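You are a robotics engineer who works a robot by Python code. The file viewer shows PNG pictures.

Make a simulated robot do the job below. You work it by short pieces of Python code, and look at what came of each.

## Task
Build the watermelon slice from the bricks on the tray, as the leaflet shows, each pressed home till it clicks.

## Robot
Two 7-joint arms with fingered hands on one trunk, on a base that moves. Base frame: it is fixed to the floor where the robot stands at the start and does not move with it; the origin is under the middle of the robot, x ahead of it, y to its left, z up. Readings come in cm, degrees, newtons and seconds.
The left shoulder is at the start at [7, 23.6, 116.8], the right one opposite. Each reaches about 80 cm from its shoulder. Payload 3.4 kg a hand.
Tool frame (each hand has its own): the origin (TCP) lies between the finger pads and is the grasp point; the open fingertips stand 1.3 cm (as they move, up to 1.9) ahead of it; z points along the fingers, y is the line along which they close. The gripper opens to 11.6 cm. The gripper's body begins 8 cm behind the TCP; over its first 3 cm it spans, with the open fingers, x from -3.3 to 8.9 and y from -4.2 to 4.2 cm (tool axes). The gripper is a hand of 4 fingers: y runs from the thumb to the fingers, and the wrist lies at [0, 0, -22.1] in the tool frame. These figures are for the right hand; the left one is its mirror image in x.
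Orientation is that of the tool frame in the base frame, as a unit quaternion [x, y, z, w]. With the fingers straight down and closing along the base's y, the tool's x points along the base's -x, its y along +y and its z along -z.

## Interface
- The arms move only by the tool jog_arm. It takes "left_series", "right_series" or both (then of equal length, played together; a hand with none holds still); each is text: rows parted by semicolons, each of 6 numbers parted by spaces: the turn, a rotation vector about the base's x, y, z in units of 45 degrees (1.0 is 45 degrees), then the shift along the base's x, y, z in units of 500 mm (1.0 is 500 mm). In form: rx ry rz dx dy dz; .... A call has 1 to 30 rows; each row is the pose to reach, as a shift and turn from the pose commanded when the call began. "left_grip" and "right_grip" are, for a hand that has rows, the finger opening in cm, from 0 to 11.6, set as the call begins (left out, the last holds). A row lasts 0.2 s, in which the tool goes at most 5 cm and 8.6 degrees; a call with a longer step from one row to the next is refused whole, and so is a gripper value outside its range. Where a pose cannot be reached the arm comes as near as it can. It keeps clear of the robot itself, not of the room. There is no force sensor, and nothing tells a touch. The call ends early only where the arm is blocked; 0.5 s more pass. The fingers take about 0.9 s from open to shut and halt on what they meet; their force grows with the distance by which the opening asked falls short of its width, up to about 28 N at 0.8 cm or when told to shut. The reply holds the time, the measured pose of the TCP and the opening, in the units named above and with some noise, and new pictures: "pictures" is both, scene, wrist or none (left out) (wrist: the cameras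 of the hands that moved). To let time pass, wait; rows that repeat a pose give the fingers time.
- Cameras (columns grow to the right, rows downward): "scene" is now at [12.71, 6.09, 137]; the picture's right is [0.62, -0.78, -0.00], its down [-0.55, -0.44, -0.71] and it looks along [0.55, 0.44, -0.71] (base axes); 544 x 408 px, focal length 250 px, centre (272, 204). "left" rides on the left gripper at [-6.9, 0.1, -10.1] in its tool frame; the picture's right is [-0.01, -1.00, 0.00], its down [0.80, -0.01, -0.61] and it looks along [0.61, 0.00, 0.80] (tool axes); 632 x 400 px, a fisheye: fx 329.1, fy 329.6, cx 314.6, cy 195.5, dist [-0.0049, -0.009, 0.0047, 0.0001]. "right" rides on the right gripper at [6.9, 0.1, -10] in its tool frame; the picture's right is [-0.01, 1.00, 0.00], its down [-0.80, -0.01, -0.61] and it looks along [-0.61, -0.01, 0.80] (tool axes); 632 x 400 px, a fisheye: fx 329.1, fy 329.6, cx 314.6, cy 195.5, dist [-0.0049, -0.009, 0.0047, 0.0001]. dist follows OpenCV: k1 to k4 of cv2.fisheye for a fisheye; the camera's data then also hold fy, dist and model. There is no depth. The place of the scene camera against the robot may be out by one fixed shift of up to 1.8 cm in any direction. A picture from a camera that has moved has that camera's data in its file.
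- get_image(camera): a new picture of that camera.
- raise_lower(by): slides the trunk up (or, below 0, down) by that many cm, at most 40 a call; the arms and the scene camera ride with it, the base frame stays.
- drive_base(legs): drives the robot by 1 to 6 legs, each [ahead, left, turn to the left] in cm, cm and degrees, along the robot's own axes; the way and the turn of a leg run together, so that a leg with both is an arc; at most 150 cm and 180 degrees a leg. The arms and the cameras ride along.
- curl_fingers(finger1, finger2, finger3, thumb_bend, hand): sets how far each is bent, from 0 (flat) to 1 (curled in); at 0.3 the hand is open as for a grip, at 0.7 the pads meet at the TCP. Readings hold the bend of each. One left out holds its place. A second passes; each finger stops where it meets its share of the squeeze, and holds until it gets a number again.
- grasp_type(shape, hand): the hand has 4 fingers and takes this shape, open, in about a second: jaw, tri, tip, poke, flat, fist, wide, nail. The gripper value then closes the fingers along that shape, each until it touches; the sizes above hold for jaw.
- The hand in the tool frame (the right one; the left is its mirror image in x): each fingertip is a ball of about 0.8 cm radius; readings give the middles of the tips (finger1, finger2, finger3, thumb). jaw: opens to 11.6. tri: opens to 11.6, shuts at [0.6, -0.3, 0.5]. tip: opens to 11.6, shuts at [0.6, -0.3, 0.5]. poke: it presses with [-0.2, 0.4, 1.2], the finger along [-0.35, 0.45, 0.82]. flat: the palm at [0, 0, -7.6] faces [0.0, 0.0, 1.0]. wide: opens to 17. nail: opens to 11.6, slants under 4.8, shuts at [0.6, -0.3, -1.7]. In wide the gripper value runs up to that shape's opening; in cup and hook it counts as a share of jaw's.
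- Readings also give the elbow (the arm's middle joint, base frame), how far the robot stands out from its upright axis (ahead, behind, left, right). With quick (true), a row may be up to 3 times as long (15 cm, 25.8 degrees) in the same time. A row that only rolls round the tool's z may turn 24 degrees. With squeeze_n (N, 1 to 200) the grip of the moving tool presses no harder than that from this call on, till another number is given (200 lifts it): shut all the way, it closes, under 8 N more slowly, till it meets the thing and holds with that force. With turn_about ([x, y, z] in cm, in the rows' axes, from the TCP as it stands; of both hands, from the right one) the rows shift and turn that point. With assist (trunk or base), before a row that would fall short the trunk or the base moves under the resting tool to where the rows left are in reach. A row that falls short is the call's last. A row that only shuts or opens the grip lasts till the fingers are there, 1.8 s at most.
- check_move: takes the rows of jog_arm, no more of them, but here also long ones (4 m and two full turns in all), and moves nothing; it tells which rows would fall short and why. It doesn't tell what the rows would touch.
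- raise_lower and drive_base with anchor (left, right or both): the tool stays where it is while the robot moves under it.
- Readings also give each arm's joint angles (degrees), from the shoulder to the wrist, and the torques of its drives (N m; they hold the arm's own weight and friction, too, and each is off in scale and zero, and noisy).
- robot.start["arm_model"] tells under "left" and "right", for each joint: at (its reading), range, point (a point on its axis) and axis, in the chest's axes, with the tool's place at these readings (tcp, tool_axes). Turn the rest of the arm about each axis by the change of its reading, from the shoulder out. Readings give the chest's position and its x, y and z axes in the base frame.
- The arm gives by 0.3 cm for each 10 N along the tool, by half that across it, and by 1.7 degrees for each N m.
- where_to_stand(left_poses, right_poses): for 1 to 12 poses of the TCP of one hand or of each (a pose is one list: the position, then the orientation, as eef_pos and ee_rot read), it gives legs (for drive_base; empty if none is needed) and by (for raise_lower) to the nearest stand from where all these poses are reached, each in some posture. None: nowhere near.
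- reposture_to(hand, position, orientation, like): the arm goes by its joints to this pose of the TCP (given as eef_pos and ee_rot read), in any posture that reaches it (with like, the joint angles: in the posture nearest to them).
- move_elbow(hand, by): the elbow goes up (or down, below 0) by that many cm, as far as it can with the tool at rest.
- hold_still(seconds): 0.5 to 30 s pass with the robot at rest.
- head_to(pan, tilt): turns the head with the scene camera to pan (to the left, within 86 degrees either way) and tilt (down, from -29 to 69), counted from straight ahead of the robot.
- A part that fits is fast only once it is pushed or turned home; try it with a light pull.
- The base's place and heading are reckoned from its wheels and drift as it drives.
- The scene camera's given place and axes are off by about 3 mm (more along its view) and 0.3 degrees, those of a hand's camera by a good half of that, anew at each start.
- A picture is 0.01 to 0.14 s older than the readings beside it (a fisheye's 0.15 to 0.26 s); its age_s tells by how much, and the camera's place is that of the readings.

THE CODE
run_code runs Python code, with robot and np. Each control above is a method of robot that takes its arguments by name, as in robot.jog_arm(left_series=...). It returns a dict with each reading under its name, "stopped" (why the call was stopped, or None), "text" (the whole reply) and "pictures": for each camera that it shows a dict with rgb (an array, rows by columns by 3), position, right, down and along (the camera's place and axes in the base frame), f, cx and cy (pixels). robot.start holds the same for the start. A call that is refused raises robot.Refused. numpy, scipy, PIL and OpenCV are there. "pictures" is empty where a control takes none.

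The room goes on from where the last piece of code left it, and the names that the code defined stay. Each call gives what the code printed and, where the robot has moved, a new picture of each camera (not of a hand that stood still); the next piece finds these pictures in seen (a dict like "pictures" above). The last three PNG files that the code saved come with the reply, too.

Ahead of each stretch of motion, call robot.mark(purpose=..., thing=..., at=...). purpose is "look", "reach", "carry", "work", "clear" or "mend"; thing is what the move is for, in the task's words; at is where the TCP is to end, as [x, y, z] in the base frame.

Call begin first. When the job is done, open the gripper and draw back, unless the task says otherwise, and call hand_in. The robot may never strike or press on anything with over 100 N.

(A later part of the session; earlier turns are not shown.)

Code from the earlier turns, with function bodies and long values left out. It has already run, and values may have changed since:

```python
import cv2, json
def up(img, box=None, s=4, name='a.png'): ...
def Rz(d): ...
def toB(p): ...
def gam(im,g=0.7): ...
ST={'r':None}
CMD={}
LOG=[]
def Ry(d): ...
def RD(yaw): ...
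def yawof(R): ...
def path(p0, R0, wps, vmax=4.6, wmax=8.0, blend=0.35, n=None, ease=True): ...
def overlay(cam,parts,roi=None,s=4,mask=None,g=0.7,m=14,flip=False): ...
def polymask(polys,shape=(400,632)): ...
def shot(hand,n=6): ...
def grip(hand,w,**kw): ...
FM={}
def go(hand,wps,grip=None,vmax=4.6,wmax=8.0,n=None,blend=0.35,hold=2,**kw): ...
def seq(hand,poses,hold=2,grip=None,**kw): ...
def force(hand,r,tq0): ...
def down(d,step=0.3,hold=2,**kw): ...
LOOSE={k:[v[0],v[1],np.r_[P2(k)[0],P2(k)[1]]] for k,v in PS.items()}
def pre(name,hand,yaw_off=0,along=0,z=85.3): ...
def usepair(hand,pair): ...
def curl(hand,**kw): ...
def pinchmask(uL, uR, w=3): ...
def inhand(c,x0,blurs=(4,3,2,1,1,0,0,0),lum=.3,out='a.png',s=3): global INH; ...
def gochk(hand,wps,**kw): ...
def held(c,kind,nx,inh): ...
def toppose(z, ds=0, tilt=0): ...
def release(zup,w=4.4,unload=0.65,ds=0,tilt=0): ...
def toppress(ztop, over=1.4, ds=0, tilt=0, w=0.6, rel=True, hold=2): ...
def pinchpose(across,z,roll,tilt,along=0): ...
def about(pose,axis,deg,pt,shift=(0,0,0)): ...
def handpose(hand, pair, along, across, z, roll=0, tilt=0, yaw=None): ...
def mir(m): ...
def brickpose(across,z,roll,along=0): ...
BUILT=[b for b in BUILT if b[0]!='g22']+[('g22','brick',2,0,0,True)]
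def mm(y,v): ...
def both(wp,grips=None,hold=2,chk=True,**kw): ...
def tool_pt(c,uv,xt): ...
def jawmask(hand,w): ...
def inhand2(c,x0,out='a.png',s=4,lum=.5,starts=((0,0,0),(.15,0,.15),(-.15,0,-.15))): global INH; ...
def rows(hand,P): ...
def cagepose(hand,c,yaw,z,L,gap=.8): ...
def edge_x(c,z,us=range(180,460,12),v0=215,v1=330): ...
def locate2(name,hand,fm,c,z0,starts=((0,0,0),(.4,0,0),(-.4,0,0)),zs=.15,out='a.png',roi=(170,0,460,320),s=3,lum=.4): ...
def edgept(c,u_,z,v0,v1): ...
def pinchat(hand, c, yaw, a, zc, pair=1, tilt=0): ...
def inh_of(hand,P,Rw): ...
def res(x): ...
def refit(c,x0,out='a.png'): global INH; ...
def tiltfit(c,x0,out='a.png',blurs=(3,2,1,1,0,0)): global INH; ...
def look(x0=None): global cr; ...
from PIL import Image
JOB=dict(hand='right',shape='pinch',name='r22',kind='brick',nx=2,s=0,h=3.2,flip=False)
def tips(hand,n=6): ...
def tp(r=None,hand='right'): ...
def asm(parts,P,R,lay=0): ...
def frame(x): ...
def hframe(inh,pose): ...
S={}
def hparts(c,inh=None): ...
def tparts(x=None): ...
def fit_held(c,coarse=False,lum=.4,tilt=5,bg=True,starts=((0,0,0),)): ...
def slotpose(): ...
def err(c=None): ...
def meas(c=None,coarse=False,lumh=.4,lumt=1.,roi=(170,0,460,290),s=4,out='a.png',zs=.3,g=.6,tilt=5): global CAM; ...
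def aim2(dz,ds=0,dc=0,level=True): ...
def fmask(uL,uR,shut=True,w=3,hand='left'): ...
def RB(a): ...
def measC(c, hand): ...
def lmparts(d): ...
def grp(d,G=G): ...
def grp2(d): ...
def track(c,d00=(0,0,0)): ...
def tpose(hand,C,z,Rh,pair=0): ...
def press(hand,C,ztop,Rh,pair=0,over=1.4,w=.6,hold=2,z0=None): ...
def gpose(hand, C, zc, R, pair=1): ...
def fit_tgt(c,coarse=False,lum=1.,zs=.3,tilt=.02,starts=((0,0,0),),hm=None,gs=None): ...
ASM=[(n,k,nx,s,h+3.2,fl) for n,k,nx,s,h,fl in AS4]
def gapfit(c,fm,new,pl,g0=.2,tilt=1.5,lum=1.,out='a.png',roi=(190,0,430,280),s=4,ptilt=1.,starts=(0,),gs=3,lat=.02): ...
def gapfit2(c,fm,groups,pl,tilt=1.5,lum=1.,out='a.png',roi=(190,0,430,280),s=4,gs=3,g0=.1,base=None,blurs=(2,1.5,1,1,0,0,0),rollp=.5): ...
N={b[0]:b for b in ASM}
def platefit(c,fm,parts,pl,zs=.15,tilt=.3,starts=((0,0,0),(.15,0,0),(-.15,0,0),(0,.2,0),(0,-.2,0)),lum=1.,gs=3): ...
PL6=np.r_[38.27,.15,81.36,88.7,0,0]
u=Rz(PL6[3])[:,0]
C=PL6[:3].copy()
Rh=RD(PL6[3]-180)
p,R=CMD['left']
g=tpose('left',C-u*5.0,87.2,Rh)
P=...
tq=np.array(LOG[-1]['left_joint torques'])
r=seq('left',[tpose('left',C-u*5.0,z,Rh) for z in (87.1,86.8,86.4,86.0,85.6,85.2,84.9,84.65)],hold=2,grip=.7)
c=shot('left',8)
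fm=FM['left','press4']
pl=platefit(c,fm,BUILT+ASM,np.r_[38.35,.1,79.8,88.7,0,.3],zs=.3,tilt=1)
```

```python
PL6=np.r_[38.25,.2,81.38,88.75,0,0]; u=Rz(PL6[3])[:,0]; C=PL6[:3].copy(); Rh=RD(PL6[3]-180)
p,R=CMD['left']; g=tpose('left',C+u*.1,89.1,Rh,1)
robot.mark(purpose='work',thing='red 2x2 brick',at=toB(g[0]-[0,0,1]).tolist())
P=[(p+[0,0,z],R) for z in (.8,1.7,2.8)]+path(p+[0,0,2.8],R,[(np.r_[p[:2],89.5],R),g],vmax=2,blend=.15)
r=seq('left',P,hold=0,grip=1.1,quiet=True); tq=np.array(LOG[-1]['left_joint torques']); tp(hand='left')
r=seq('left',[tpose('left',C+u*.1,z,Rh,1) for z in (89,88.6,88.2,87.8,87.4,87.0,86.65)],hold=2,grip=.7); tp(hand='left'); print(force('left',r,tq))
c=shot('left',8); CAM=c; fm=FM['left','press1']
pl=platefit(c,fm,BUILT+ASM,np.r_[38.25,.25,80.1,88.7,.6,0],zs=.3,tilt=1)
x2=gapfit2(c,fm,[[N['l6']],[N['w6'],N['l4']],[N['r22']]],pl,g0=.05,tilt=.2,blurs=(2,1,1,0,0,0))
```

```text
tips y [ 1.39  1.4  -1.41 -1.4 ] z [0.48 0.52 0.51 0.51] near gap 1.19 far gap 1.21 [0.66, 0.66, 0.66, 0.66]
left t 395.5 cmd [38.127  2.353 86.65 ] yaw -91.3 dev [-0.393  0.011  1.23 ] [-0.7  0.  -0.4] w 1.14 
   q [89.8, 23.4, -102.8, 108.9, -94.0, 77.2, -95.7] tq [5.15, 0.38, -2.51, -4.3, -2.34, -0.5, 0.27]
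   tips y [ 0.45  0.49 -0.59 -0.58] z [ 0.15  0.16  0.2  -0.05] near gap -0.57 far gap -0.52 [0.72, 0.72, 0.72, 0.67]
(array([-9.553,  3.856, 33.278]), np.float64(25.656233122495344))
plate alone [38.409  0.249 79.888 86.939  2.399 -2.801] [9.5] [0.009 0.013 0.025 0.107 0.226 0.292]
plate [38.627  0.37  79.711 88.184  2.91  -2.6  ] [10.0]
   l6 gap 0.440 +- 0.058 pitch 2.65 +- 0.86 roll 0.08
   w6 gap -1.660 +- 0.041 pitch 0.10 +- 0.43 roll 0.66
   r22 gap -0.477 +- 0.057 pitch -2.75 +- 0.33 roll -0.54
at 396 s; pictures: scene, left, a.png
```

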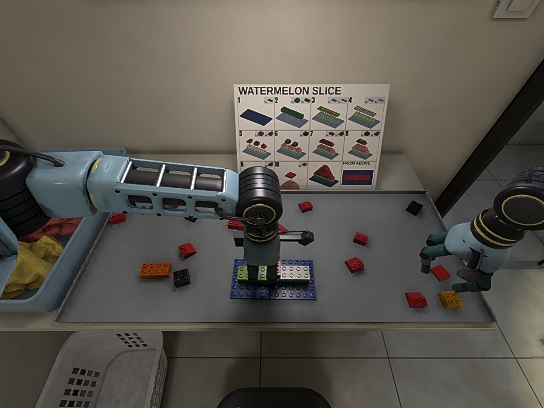

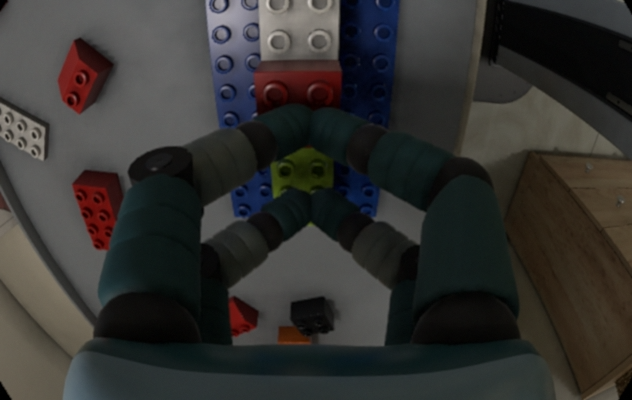

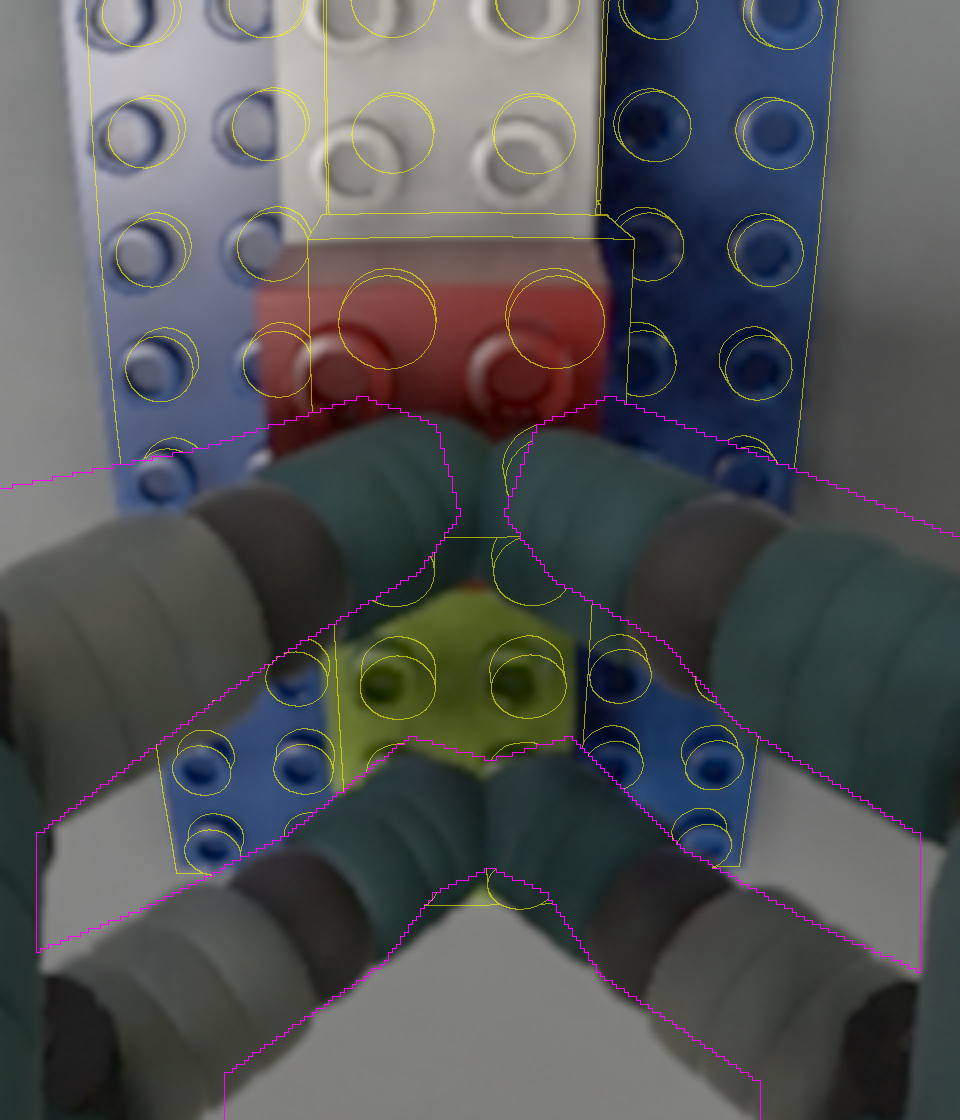

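```python
p,R=CMD['left']
robot.mark(purpose='clear',thing='red 2x2 brick',at=toB(p+[0,0,3.2]).tolist())
r=seq('left',[(p+[0,0,z],R) for z in (.6,1.15)],hold=0,quiet=True)
r=seq('left',[(p+[0,0,z],R) for z in (1.35,1.6,2.1,2.7,3.2)],hold=3,grip=4.2); tp(hand='left')
c=shot('left',8); CAM=c; fm=jawmask('left',4.2)
pl=platefit(c,fm,BUILT+ASM,np.r_[38.3,.2,81.38,88.7,0,0],zs=.15,tilt=.3,starts=((0,0,0),(.25,0,0),(-.25,0,0),(0,.2,0),(0,-.2,0)))
x2=gapfit2(c,fm,[[N['l6']],[N['w6'],N['l4']],[N['r22']]],pl,g0=.05,tilt=.2,blurs=(2,1,1,0,0,0))
```

```text
left t 398.3 cmd [38.127  2.353 89.85 ] yaw -91.3 dev [ 0.21   0.279 -0.03 ] [ 0.3 -0.2 -0. ] w 4.26 
   q [92.1, 23.5, -100.9, 109.7, -91.9, 80.0, -94.9] tq [12.49, 0.15, 6.04, -0.42, 0.04, -0.11, 0.15]
   tips y [ 2.85  2.92 -2.89 -2.92] z [0.59 0.49 0.47 0.43] near gap 4.17 far gap 4.21 [0.56, 0.56, 0.56, 0.55]
plate alone [38.187  0.057 81.401 88.921 -0.607  0.045] [6.1] [0.005 0.008 0.018 0.055 0.114 0.142]
plate [38.179  0.059 81.394 88.789 -0.655 -0.213] [6.5]
   l6 gap 0.003 +- 0.013 pitch -0.47 +- 0.21 roll 0.28
   w6 gap 0.049 +- 0.029 pitch -1.51 +- 0.29 roll -0.08
   r22 gap 0.014 +- 0.021 pitch -0.74 +- 0.16 roll 0.13
at 398 s; pictures: scene, right, left, a.png
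```

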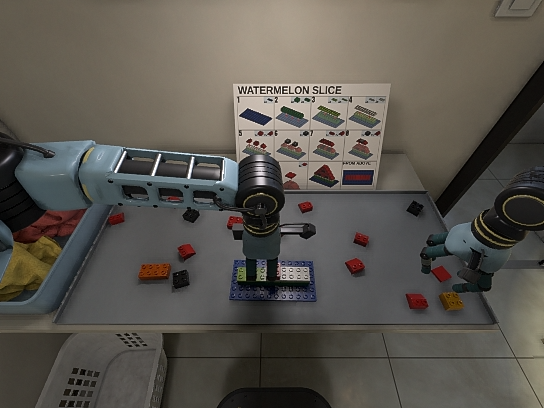

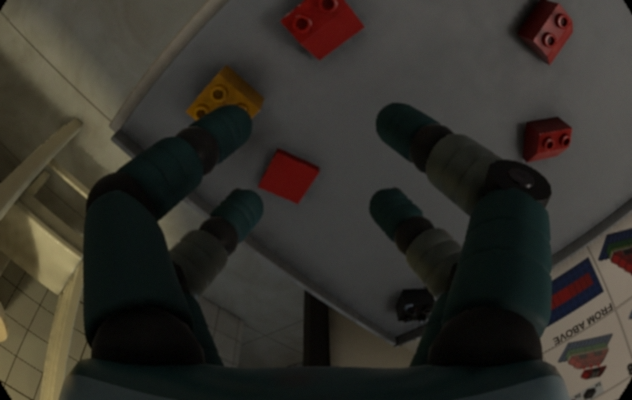

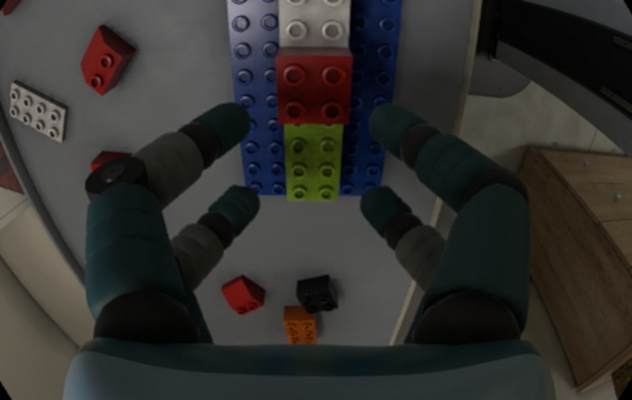

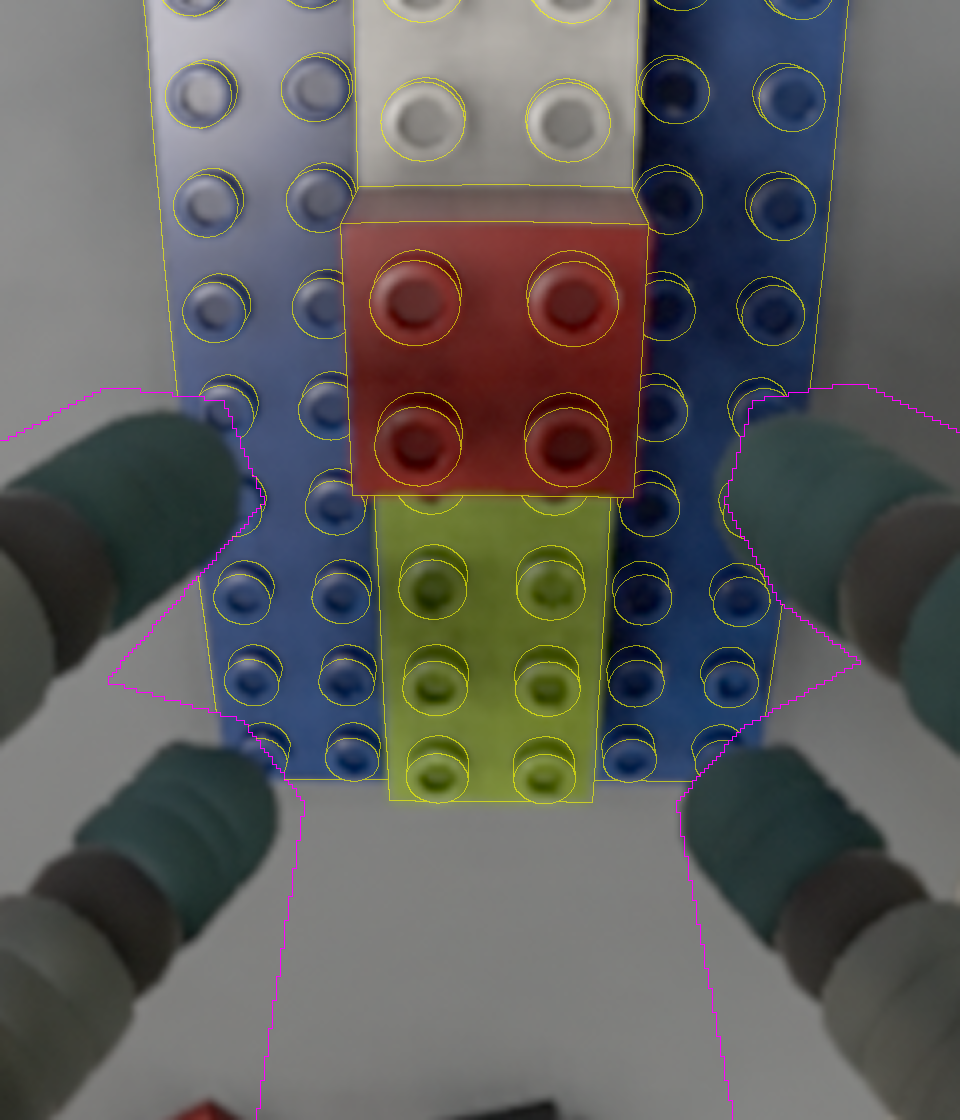

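```python
BUILT=BUILT+[N['l6'],N['l4'],N['w6'],N['r22']]; PL6=np.r_[38.2,.1,81.39,88.8,0,0]
usepair('left',0)
g=pre('w4','left',0,z=84.6); print(g[0])
robot.mark(purpose='reach',thing='white 2x4 plate',at=toB(g[0]-[0,0,2.6]).tolist())
p,R=CMD['left']
r=gochk('left',[(p+[5,0,.8],R@Rz(-10)),(g[0]+[-2,0,3],RD(-38)),g],vmax=4,hold=3)
c=shot('left',8); CAM=c
x=locate2('w4','left',jawmask('left',4.2),c,80.8,lum=.8)
fm=jawmask('left',4.2)
for n in ('s4','s5','r24'):
    print(n,LOOSE[n][2])
```

```text
[60.014  1.265 84.6  ]
left hand would fall short: row 9, 10 (row 9: the arm is stretched; short by 0.7 cm and 1.0 degrees; the last pose is in reach with the trunk moved by -5.0 cm; with assist the robot looks for a place from which the rows are in reach)
left fingertips at the last pose, as now bent (base frame): [[75.8, 54.1, 84.1], [72.1, 55.0, 84.1], [70.7, 49.4, 84.1], [74.2, 48.5, 84.2]]
Traceback (most recent call last):
  File "code227", line 6, in <module>
    r=gochk('left',[(p+[5,0,.8],R@Rz(-10)),(g[0]+[-2,0,3],RD(-38)),g],vmax=4,hold=3)
  File "code63", line 6, in gochk
    if 'every row' not in t: print(t); raise RuntimeError('not in reach')
                                       ^^^^^^^^^^^^^^^^^^^^^^^^^^^^^^^^^^
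RuntimeError: not in reach
at 398 s; pictures: scene
```

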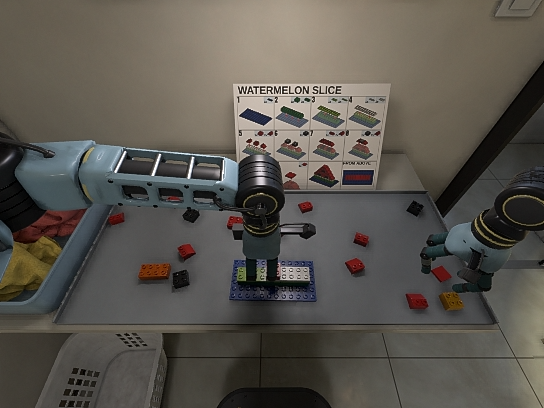

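```python
usepair('left',1)
g=pre('bk2','left',0,z=85.3); print(g[0])
robot.mark(purpose='reach',thing='black 2x2 brick',at=toB(g[0]-[0,0,3.1]).tolist())
p,R=CMD['left']
r=gochk('left',[(p+[3,4,.3],R@Rz(-10)),(g[0]+[-1.5,-1.5,2.6],RD(-32)),g],vmax=4,hold=3)
c=shot('left',8); CAM=c
x=locate2('bk2','left',jawmask('left',4.2),c,80.8,lum=1,starts=((0,0,0),(.25,0,0),(-.25,0,0),(0,.25,0),(0,-.25,0)),roi=(200,0,420,200),s=4)
```

```text
[54.806 23.804 85.3  ]
left t 401.9 cmd [54.806 23.804 85.3  ] yaw -24.6 dev [-0.001  0.022 -0.03 ] [0.  0.  0.1] w 4.26 
   q [87.3, 40.6, -102.8, 77.8, -89.0, 75.1, -77.2] tq [13.88, 0.36, 5.7, -0.64, -0.03, -0.17, 0.17]
locate bk2 [ 56.657  23.01  -24.43   80.685] moved [-0.085 -0.096  0.135] [7.0]
at 402 s; pictures: scene, left, a.png
```

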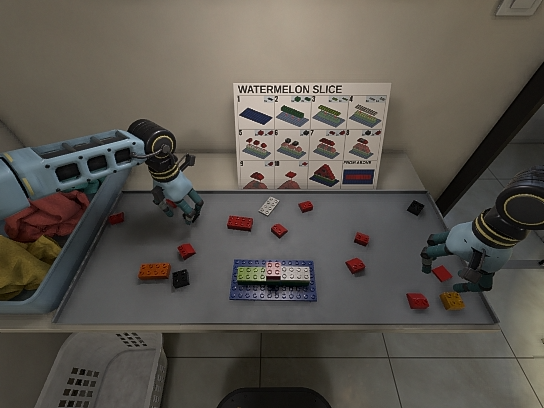

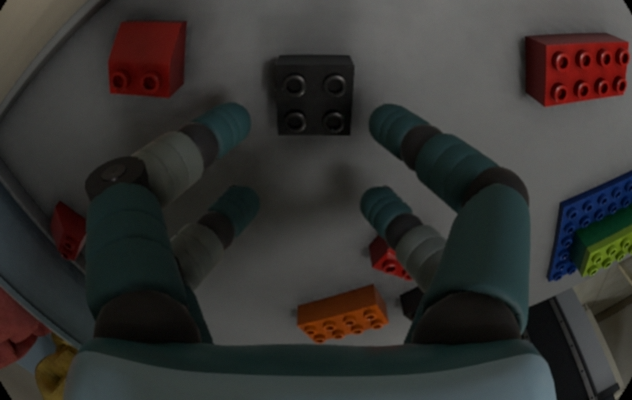

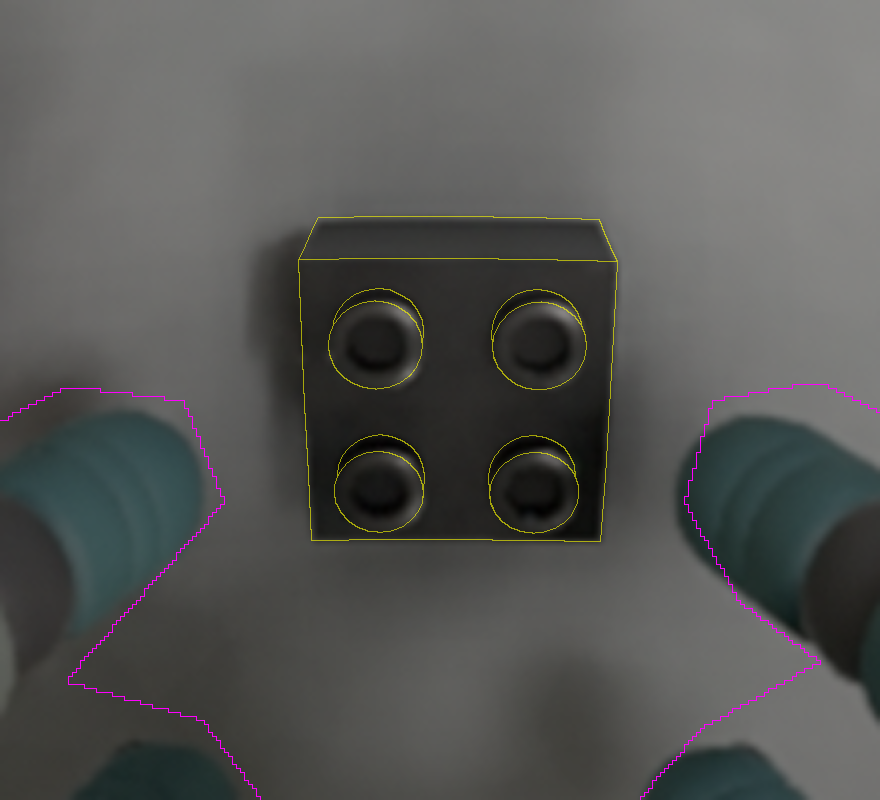

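```python
def pick(hand,name,x,flip=0,back=0.,zc=.86,lift=3.6,far=.54,sq=4,tilt=0):
    # near pair; flip=0: the part's +x side faces the camera
    R=RD(x[2]+flip+(0 if hand=='left' else 180))@Ry(tilt*(1 if hand=='left' else -1)); C=np.r_[x[:2],0]-Rz(x[2])[:,0]*back
    g=gpose(hand,C,x[3]+zc,R)
    go(hand,[(np.r_[g[0][:2],(g[0][2]+CMD[hand][0][2])/2+.3],R),g],vmax=1.6,hold=1,quiet=True)
    grip(hand,0,squeeze_n=sq,quiet=True); tp(hand=hand)
    return g
def lift(hand,g,zs=(0,0,.4,1.2,2.4,3.6),far=.54):
    seq(hand,[(g[0]+[0,0,z],g[1]) for z in zs],hold=0,grip=0,squeeze_n=200,quiet=True); tp(hand=hand)
    if far: 
        r=robot.curl_fingers(hand=hand,finger2=far,finger3=far); ST['r']=r; LOG.append({k:v for k,v in r.items() if k!='pictures'}); tp(hand=hand)
g=pick('left','bk2',x,sq=2)
W4=LOOSE['w4'][2]
S.update(hand='left',held=[('bk2','brick',2,0,0,False)],inh=np.array([-2.1,.2,1.25,0,0,0.]),tp=[('w4','plate',4,0,0,False)],tx=np.r_[W4[:2],80.72,W4[2],0,0],slot=(-1.6,.64,False))
JOB.update(hand='left')
robot.mark(purpose='carry',thing='black 2x2 brick',at=toB(aim2(0)[0]).tolist())
lift('left',g)
c=shot('left',8); CAM=c
f=fit_held(c,True,lum=1,bg=False); print(S['inh'],f['rms'],f['sd'])
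Image.fromarray(overlay(c,hparts(c),roi=(190,0,430,260),s=4,mask=S['fm'],g=.6)).save('a.png')
```

```text
tips y [ 2.31  1.72 -1.71 -2.3 ] z [0.47 0.39 0.38 0.53] near gap 3.01 far gap 1.83 [0.59, 0.64, 0.64, 0.6]
   tips y [ 2.29  0.5  -0.41 -1.7 ] z [0.48 0.35 0.45 0.23] near gap 2.39 far gap -0.69 [0.61, 0.72, 0.72, 0.61]
   tips y [ 2.08  2.6  -2.54 -1.83] z [0.35 0.49 0.46 0.4 ] near gap 2.31 far gap 3.54 [0.61, 0.58, 0.58, 0.61]
[-1.988  0.295  1.789 -0.388  0.571 -0.498] [6.8] [0.006 0.007 0.01  0.179 0.124 0.097]
at 407 s; pictures: scene, left, a.png
```

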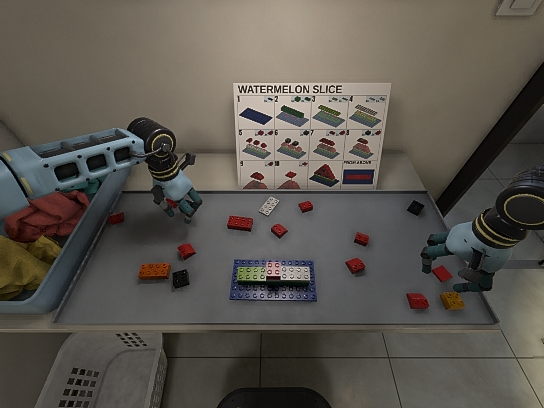

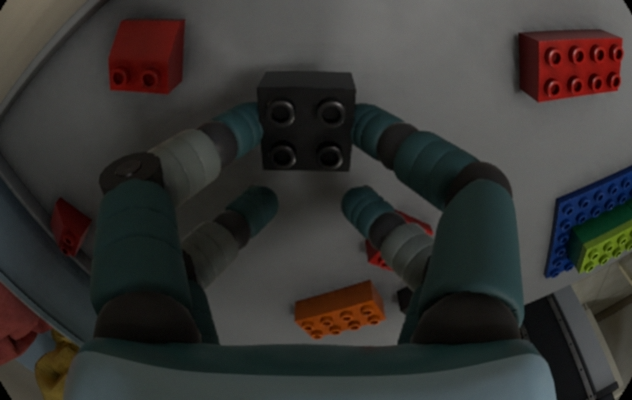

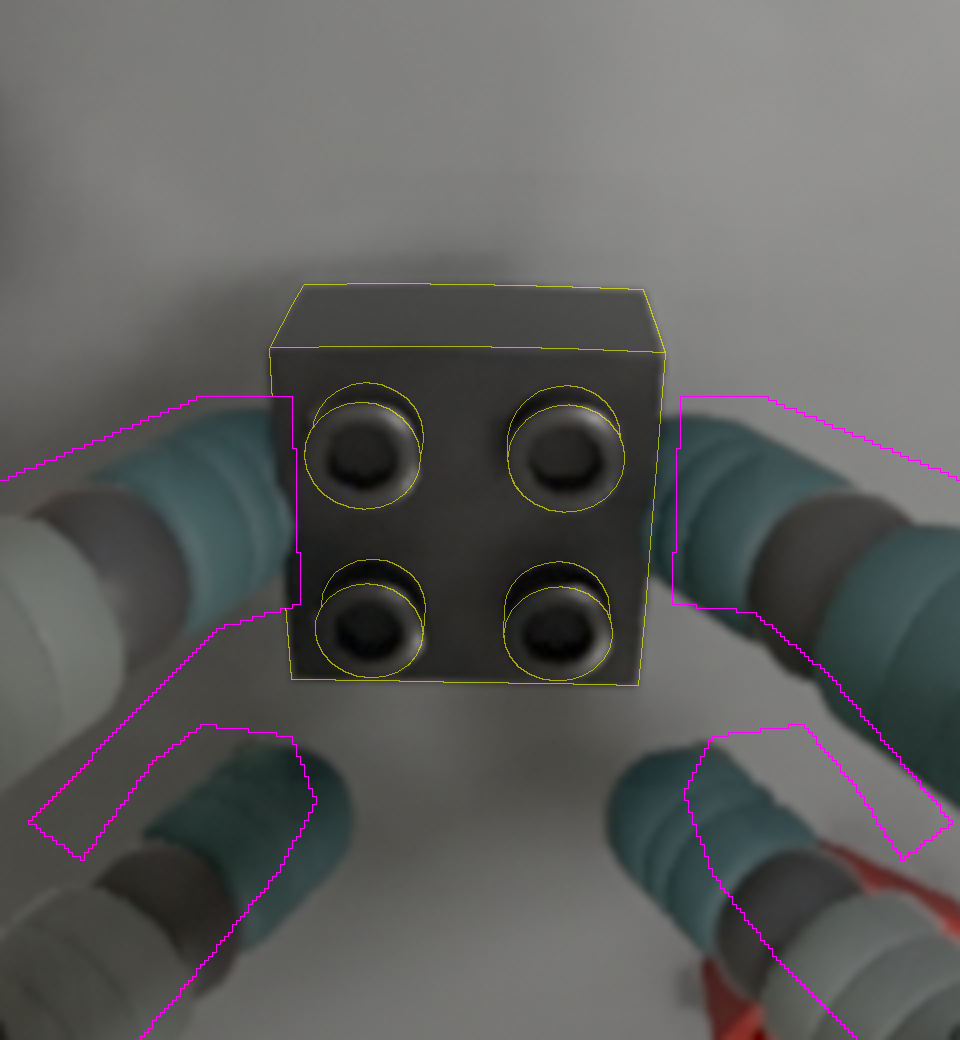

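```python
def autom(hand,r=None,grow=0):
    T=np.array((r or LOG[-1])[hand+'_fingertips']); m=np.zeros((400,632),np.uint8); u0=313 if hand=='left' else 315; sg=-1 if hand=='left' else 1
    for i,(x_,y_,z_) in enumerate(T):
        near=i in (0,3); s=np.sign(y_*sg) if abs(y_)>.05 else (sg if i<2 else -sg); s=sg*(1 if i<2 else -1)
        if near:
            u=u0+sg*y_*28.3-(2 if hand=='left' else 0); a=abs(u-u0)
            pts=[(u,126,25),(u+s*28,144,27),(u0+s*(a*.75+90),160,31),(u0+s*(a*.55+143),186,36),(u0+s*(a*.3+152),260,54),(u0+s*170,340,62)]
        else:
            u=u0+sg*y_*23.3-(2 if hand=='left' else 0); a=abs(u-u0)
            pts=[(u,206,22),(u+s*24,231,24),(u0+s*(a*.7+68),262,30),(u0+s*(a*.4+88),300,36),(u0+s*115,345,42)]
        for (a0,b0,r0),(a1,b1,r1) in zip(pts[:-1],pts[1:]):
            for t in np.linspace(0,1,9): cv2.circle(m,(int(round(a0+(a1-a0)*t)),int(round(b0+(b1-b0)*t))),int(round(r0+(r1-r0)*t+grow)),1,-1)
    m[338 if hand=='left' else 358:]=1
    return m
g=aim2(1.3,level=False); p,R=CMD['left']
r=gochk('left',[(p+[.3,-2,1.4],R),(g[0]+[-.2,1.5,2.3],g[1]),g],vmax=3.6,hold=3,blend=.25); tp(hand='left')
c=shot('left',8); CAM=c; S['fm']=autom('left')
fh=fit_held(c,False,lum=1,bg=False)
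ft=fit_tgt(c,False,lum=1,zs=.15,starts=((0,0,0),(.25,-.15,0),(-.25,.15,0),(.15,.25,0),(-.15,-.25,0)))
e,a=meas(c,lumh=1,roi=(120,0,500,340),s=3,zs=.15)
```

```text
left t 409.7 cmd [56.99   2.938 84.427] yaw -31.0 dev [0.071 0.058 0.043] [0.4 0.2 0.2] w 2.48 
   q [83.3, 3.3, -100.9, 49.4, -88.3, 76.8, -74.3] tq [15.39, -1.31, 4.4, -1.19, 0.01, -0.22, 0.09]
   tips y [ 2.08  2.67 -2.68 -1.83] z [0.35 0.53 0.5  0.4 ] near gap 2.31 far gap 3.75 [0.61, 0.57, 0.57, 0.61]
target [ 60.192   1.436  80.698 -32.184] [8.3] sd [0.007 0.007 0.029 0.194] | in hand [-2.017  0.275  1.772 -1.16  -0.059 -0.616] [4.0] sd [0.013 0.011 0.018 0.277 0.186 0.136]
  ERR along 0.119 across -0.105 height 1.339 | roll -0.76 pitch -0.64 yaw 0.55
at 410 s; pictures: scene, left, a.png
```

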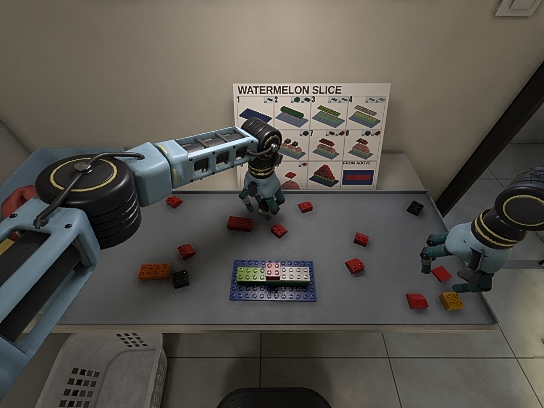

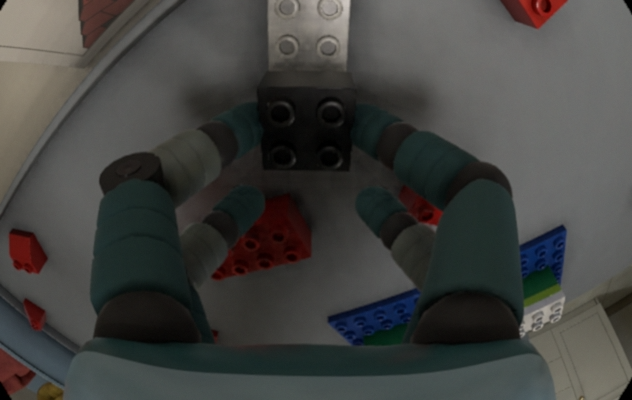

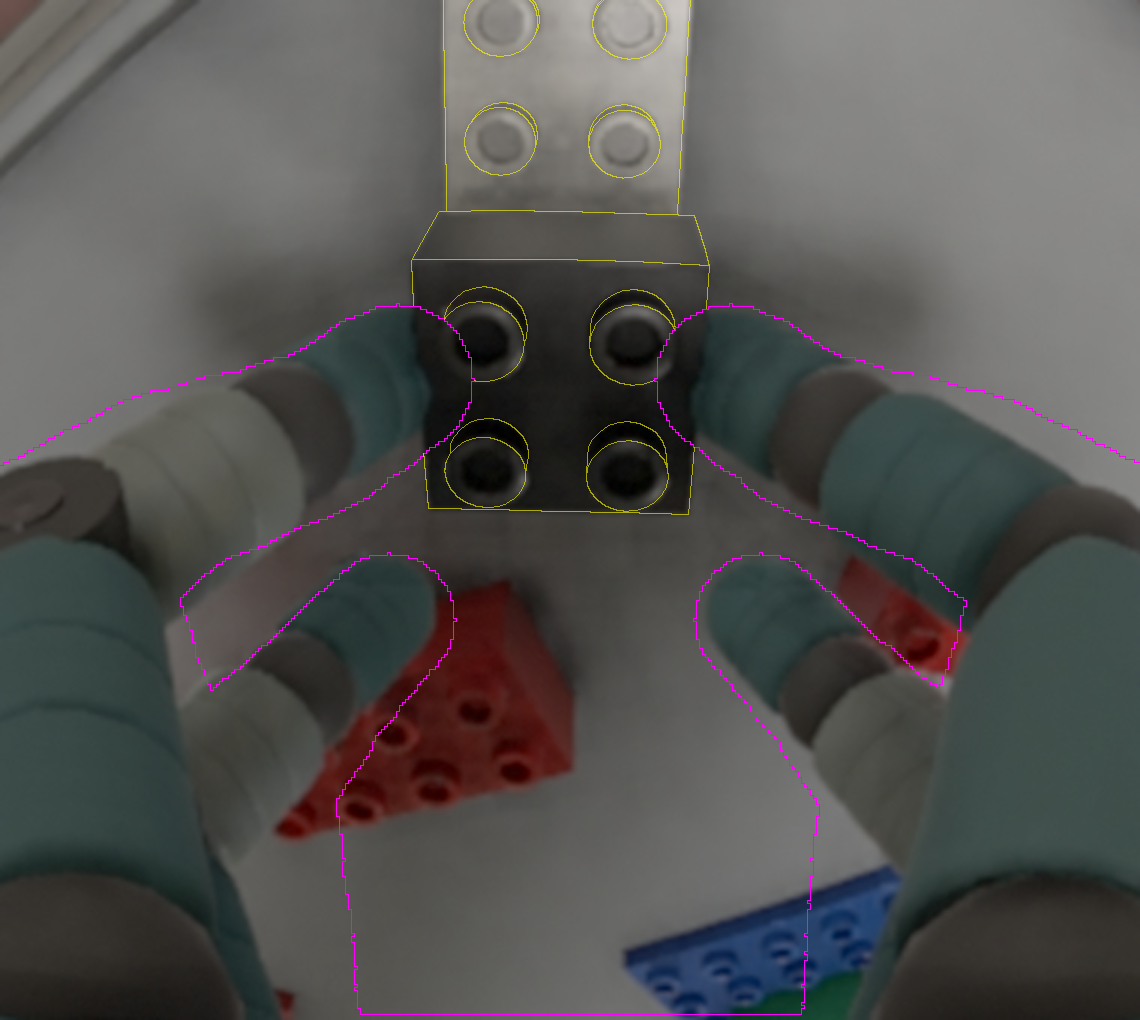

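```python
g=aim2(.64,level=False)
r=go('left',[(g[0]+[0,0,.25],g[1]),g],vmax=.5,hold=4); tp(hand='left')
e,a=meas(shot('left',8),lumh=1,roi=(220,0,400,190),s=5,zs=.15)
```

```text
left t 411.2 cmd [56.957  3.078 83.746] yaw -31.6 dev [ 0.044 -0.075 -0.136] [0.  0.3 0.3] w 2.48 
   q [82.6, 2.4, -101.4, 48.0, -88.7, 76.7, -75.1] tq [16.01, -0.89, 4.37, -0.91, 0.02, -0.12, 0.15]
   tips y [ 2.08  2.67 -2.68 -1.83] z [0.35 0.53 0.5  0.4 ] near gap 2.31 far gap 3.75 [0.61, 0.57, 0.57, 0.61]
target [ 60.182   1.58   80.746 -32.25 ] [7.4] sd [0.006 0.006 0.026 0.166] | in hand [-2.015  0.289  1.783 -0.761 -0.129 -0.498] [4.0] sd [0.01  0.01  0.016 0.265 0.169 0.135]
  ERR along 0.082 across -0.106 height 0.581 | roll 0.40 pitch -0.07 yaw 0.18
at 411 s; pictures: scene, left, a.png
```

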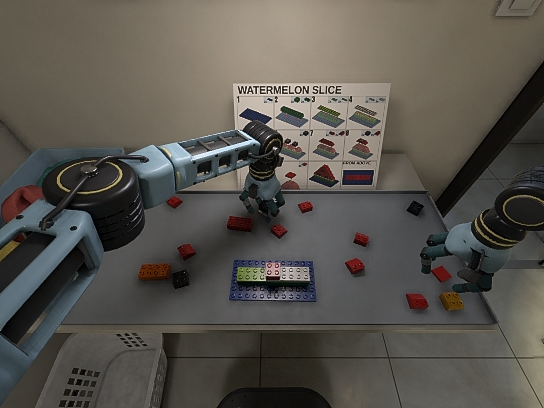

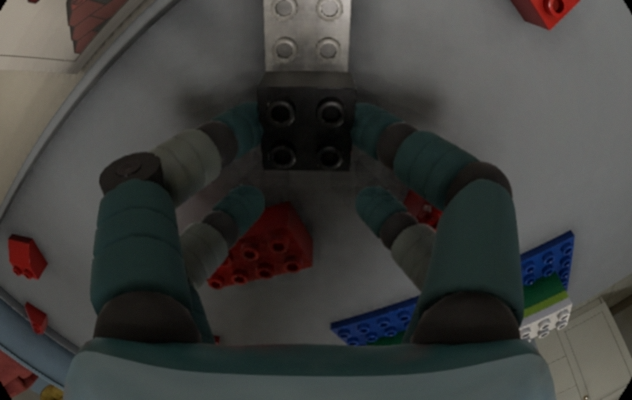

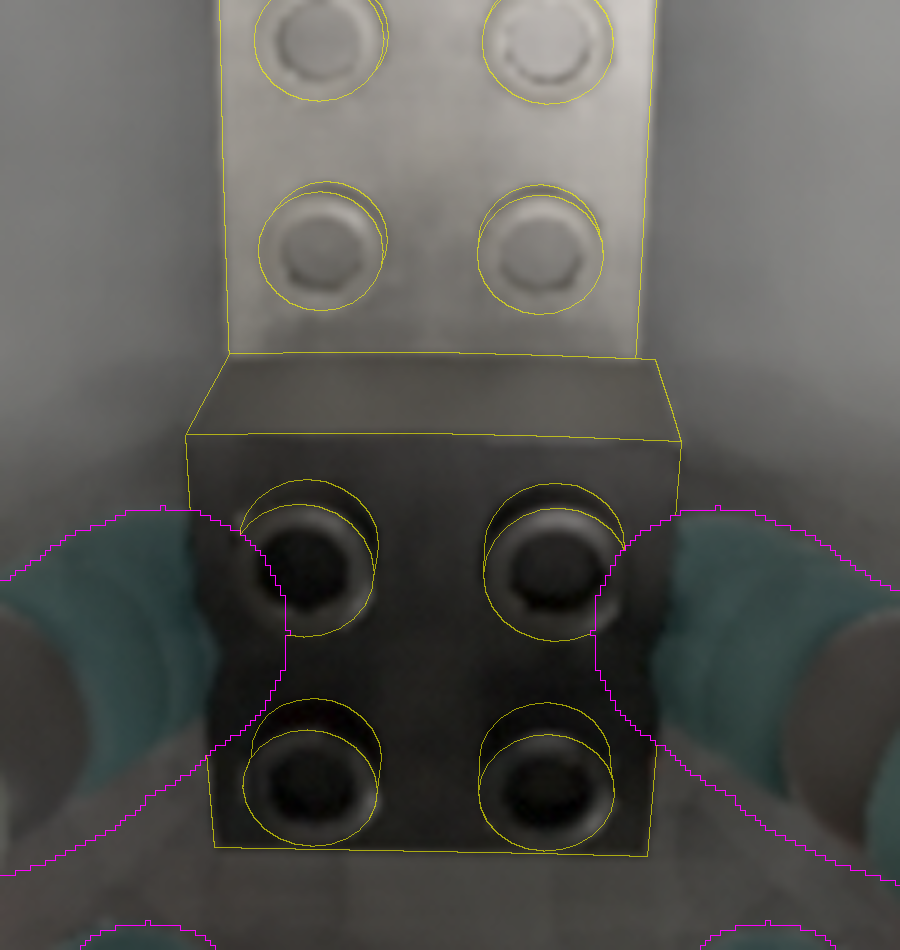

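```python
tq=np.array(LOG[-1]['left_joint torques'])
P=[aim2(z,level=False) for z in (.6,.58,.5,.38,.22,.05)]
r=seq('left',P,hold=3); tp(hand='left'); print(force('left',r,tq))
e,a=meas(shot('left',8),lumh=1,roi=(220,0,400,190),s=5,zs=.5)
```

```text
left t 413.1 cmd [56.955  3.226 83.219] yaw -31.8 dev [ 0.044 -0.024  0.161] [ 0.2 -0.5  0.4] w 2.48 
   q [82.3, 2.7, -101.5, 48.3, -89.0, 76.1, -75.0] tq [12.76, -0.84, 3.16, -0.27, 0.33, -0.11, 0.13]
   tips y [ 2.08  2.67 -2.68 -1.83] z [0.35 0.53 0.5  0.4 ] near gap 2.31 far gap 3.75 [0.61, 0.57, 0.57, 0.61]
(array([1.185, 0.126, 5.67 ]), np.float64(6.332354109802838))
target [ 60.206   1.578  80.502 -32.246] [6.9] sd [0.006 0.006 0.021 0.143] | in hand [-2.026  0.318  1.749  0.04  -0.553 -0.772] [3.9] sd [0.007 0.011 0.014 0.29  0.143 0.146]
  ERR along -0.010 across 0.018 height 0.328 | roll 0.80 pitch -0.42 yaw -0.28
at 413 s; pictures: scene, left, a.png
```

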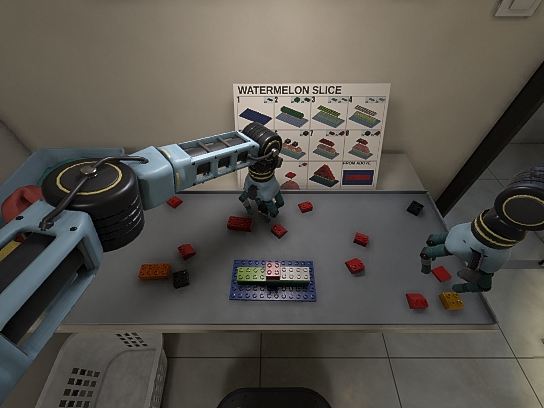

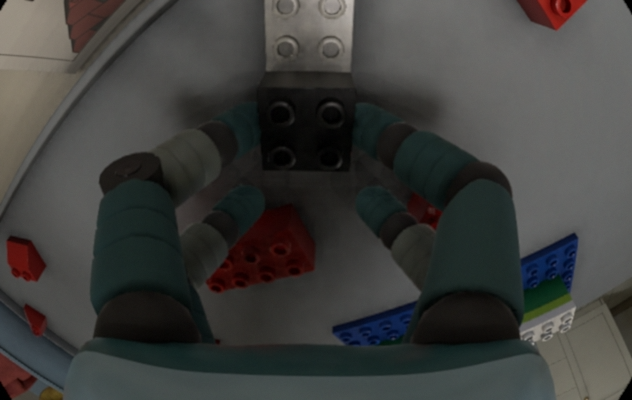

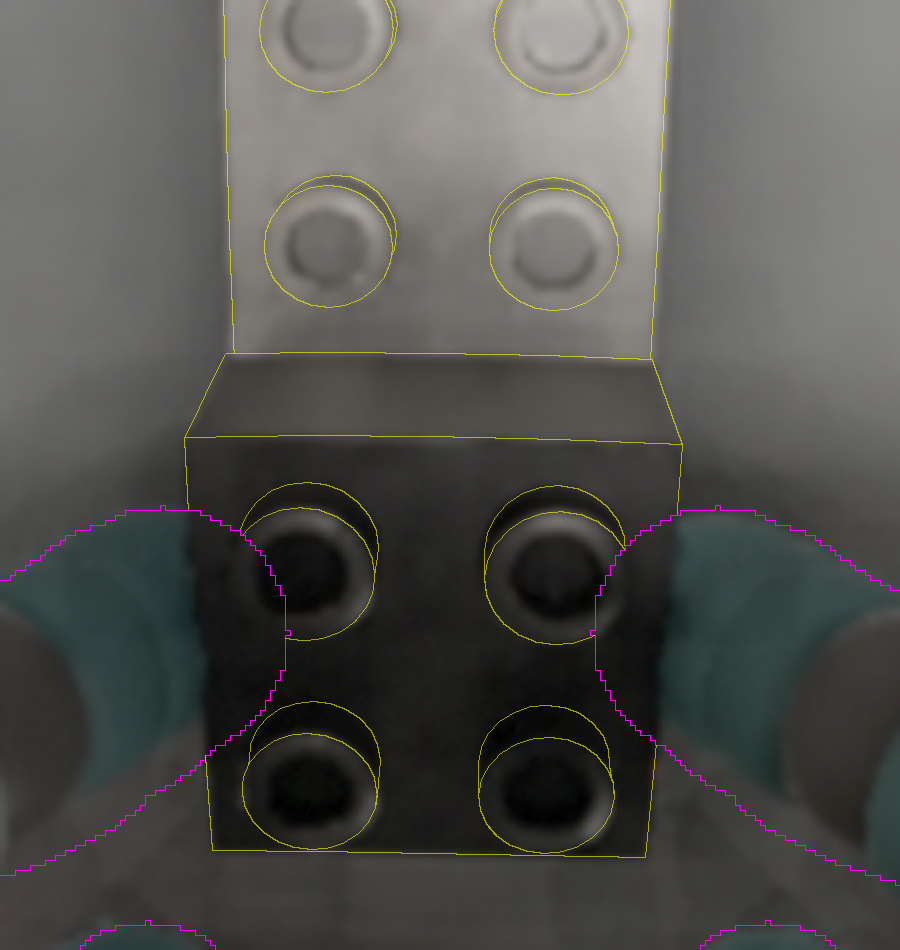

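```python
robot.mark(purpose='work',thing='black 2x2 brick',at=toB(aim2(0)[0]).tolist())
r=down(1.15,step=.3,hold=2); tp(hand='left'); print(force('left',r,tq))
S['tx'][2]-=.5; S['inh'][2]-=.3
e,a=meas(shot('left',8),lumh=1,roi=(220,0,400,200),s=5,zs=1,coarse=True)
```

```text
left t 414.5 cmd [56.955  3.226 82.069] yaw -31.8 dev [-0.008 -0.092  0.881] [-0.3 -0.7  0.4] w 2.12 
   q [81.5, 2.3, -101.6, 47.2, -89.3, 75.1, -75.6] tq [6.74, -0.57, 0.48, -0.26, 0.13, -0.37, 0.13]
   tips y [ 1.88  2.67 -2.68 -1.85] z [0.36 0.53 0.5  0.32] near gap 2.13 far gap 3.75 [0.63, 0.57, 0.57, 0.62]
(array([-0.416,  0.801, 18.747]), np.float64(18.31480921100679))
target [ 60.14    1.553  79.853 -32.437] [7.4] sd [0.006 0.006 0.019 0.158] | in hand [-1.962  0.236  1.551 -0.816  0.5   -0.541] [4.2] sd [0.007 0.012 0.015 0.31  0.143 0.146]
  ERR along -0.030 across -0.016 height 0.025 | roll -0.06 pitch 0.63 yaw 0.15
at 415 s; pictures: scene, left, a.png
```

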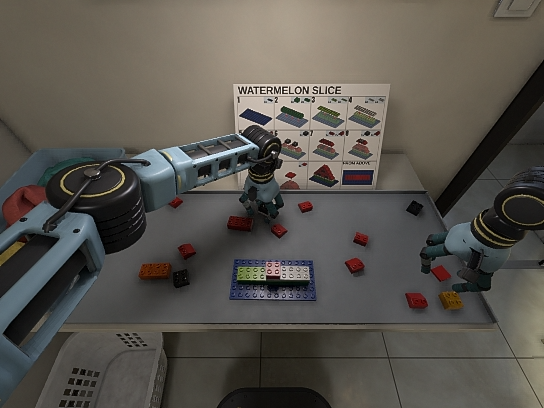

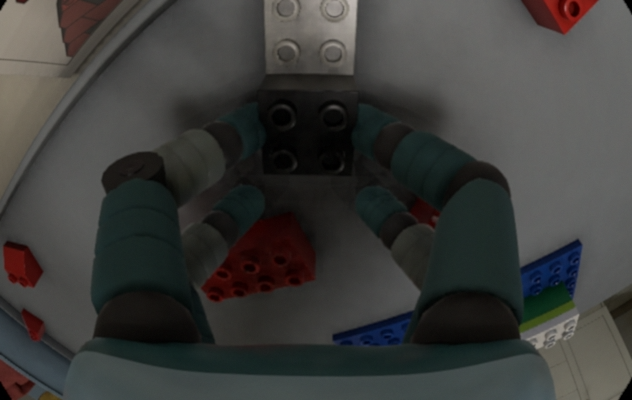

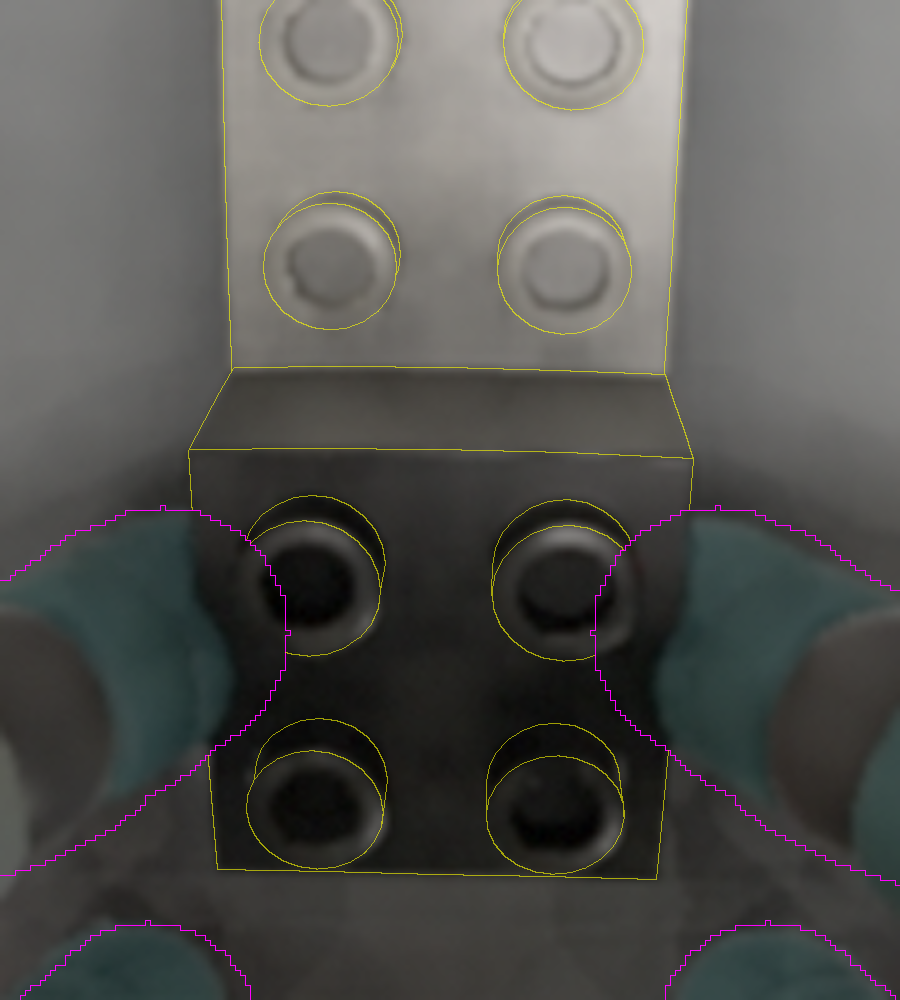

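```python
S.update(held=[('bk2','brick',2,0,0,False),('w4','plate',4,1.6,-.64,False)],tp='model',tx=PL6.copy(),slot=(3.2,3.2,False)); S['inh'][3:5]=[-.6,0]; S['inh'][2]=1.62
g=aim2(1.4,ds=.55,level=True); print(g[0],yawof(g[1]))
robot.mark(purpose='carry',thing='white 2x4 plate with the black 2x2',at=toB(aim2(0)[0]).tolist())
p,R=CMD['left']
r=seq('left',[(p+[0,0,z],R) for z in (.6,1.3,2.3,3.6,4.6)],hold=0,quiet=True)
r=curl('left',finger2=.5,finger3=.5)
p,R=CMD['left']
r=gochk('left',[(p+[-3,0,3.2],RD(-15)),(g[0]+[.6,.6,3.2],RD(80)),(g[0]+[0,0,1.5],g[1]),g],vmax=3.6,wmax=8.4,hold=3,blend=.25); tp(hand='left')
c=shot('left',8); CAM=c; S['fm']=autom('left')
fh=fit_held(c,True,lum=1,bg=False)
ft=fit_tgt(c,False,lum=1,zs=.15,starts=((0,0,0),(.25,0,0),(-.25,0,0),(0,.25,0),(0,-.25,0)))
e,a=meas(c,lumh=1,roi=(170,0,460,340),s=3,zs=.15)
```

```text
[38.492  1.884 87.61 ] 89.34146306014479
left t 416.9 cmd [56.955  3.226 86.669] yaw -31.8 dev [ 0.033  0.115 -0.079] [ 0.3 -0.   0.4] w 2.11 
   q [85.7, 4.4, -100.2, 51.7, -87.9, 79.4, -73.8] tq [15.73, -0.77, 4.62, -1.03, 0.02, -0.14, 0.13]
   tips [[-1.87, 1.83, 0.39], [1.9, 3.57, 0.46], [1.84, -3.56, 0.43], [-1.9, -1.81, 0.4]] [0.63, 0.5, 0.5, 0.62]
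left t 420.8 cmd [38.492  1.884 87.61 ] yaw 89.3 dev [ 0.003 -0.146  0.14 ] [ 0.   0.2 -0. ] w 2.11 
   q [92.6, 21.2, -105.4, 107.2, -92.0, 75.4, 85.3] tq [12.2, -0.74, 6.1, -0.86, 0.08, -0.02, 0.1]
   tips y [ 1.83  3.57 -3.56 -1.81] z [0.39 0.46 0.43 0.4 ] near gap 2.04 far gap 5.53 [0.63, 0.5, 0.5, 0.62]
target [37.852  0.583 81.332 88.735] [6.5] sd [0.002 0.006 0.007 0.026] | in hand [-2.026  0.234  1.608  0.696  0.033 -0.622] [8.9] sd [0.004 0.005 0.013 0.188 0.168 0.081]
  ERR along 0.143 across -0.354 height 1.468 | roll 0.68 pitch 0.09 yaw -0.02
at 421 s; pictures: scene, left, a.png
```

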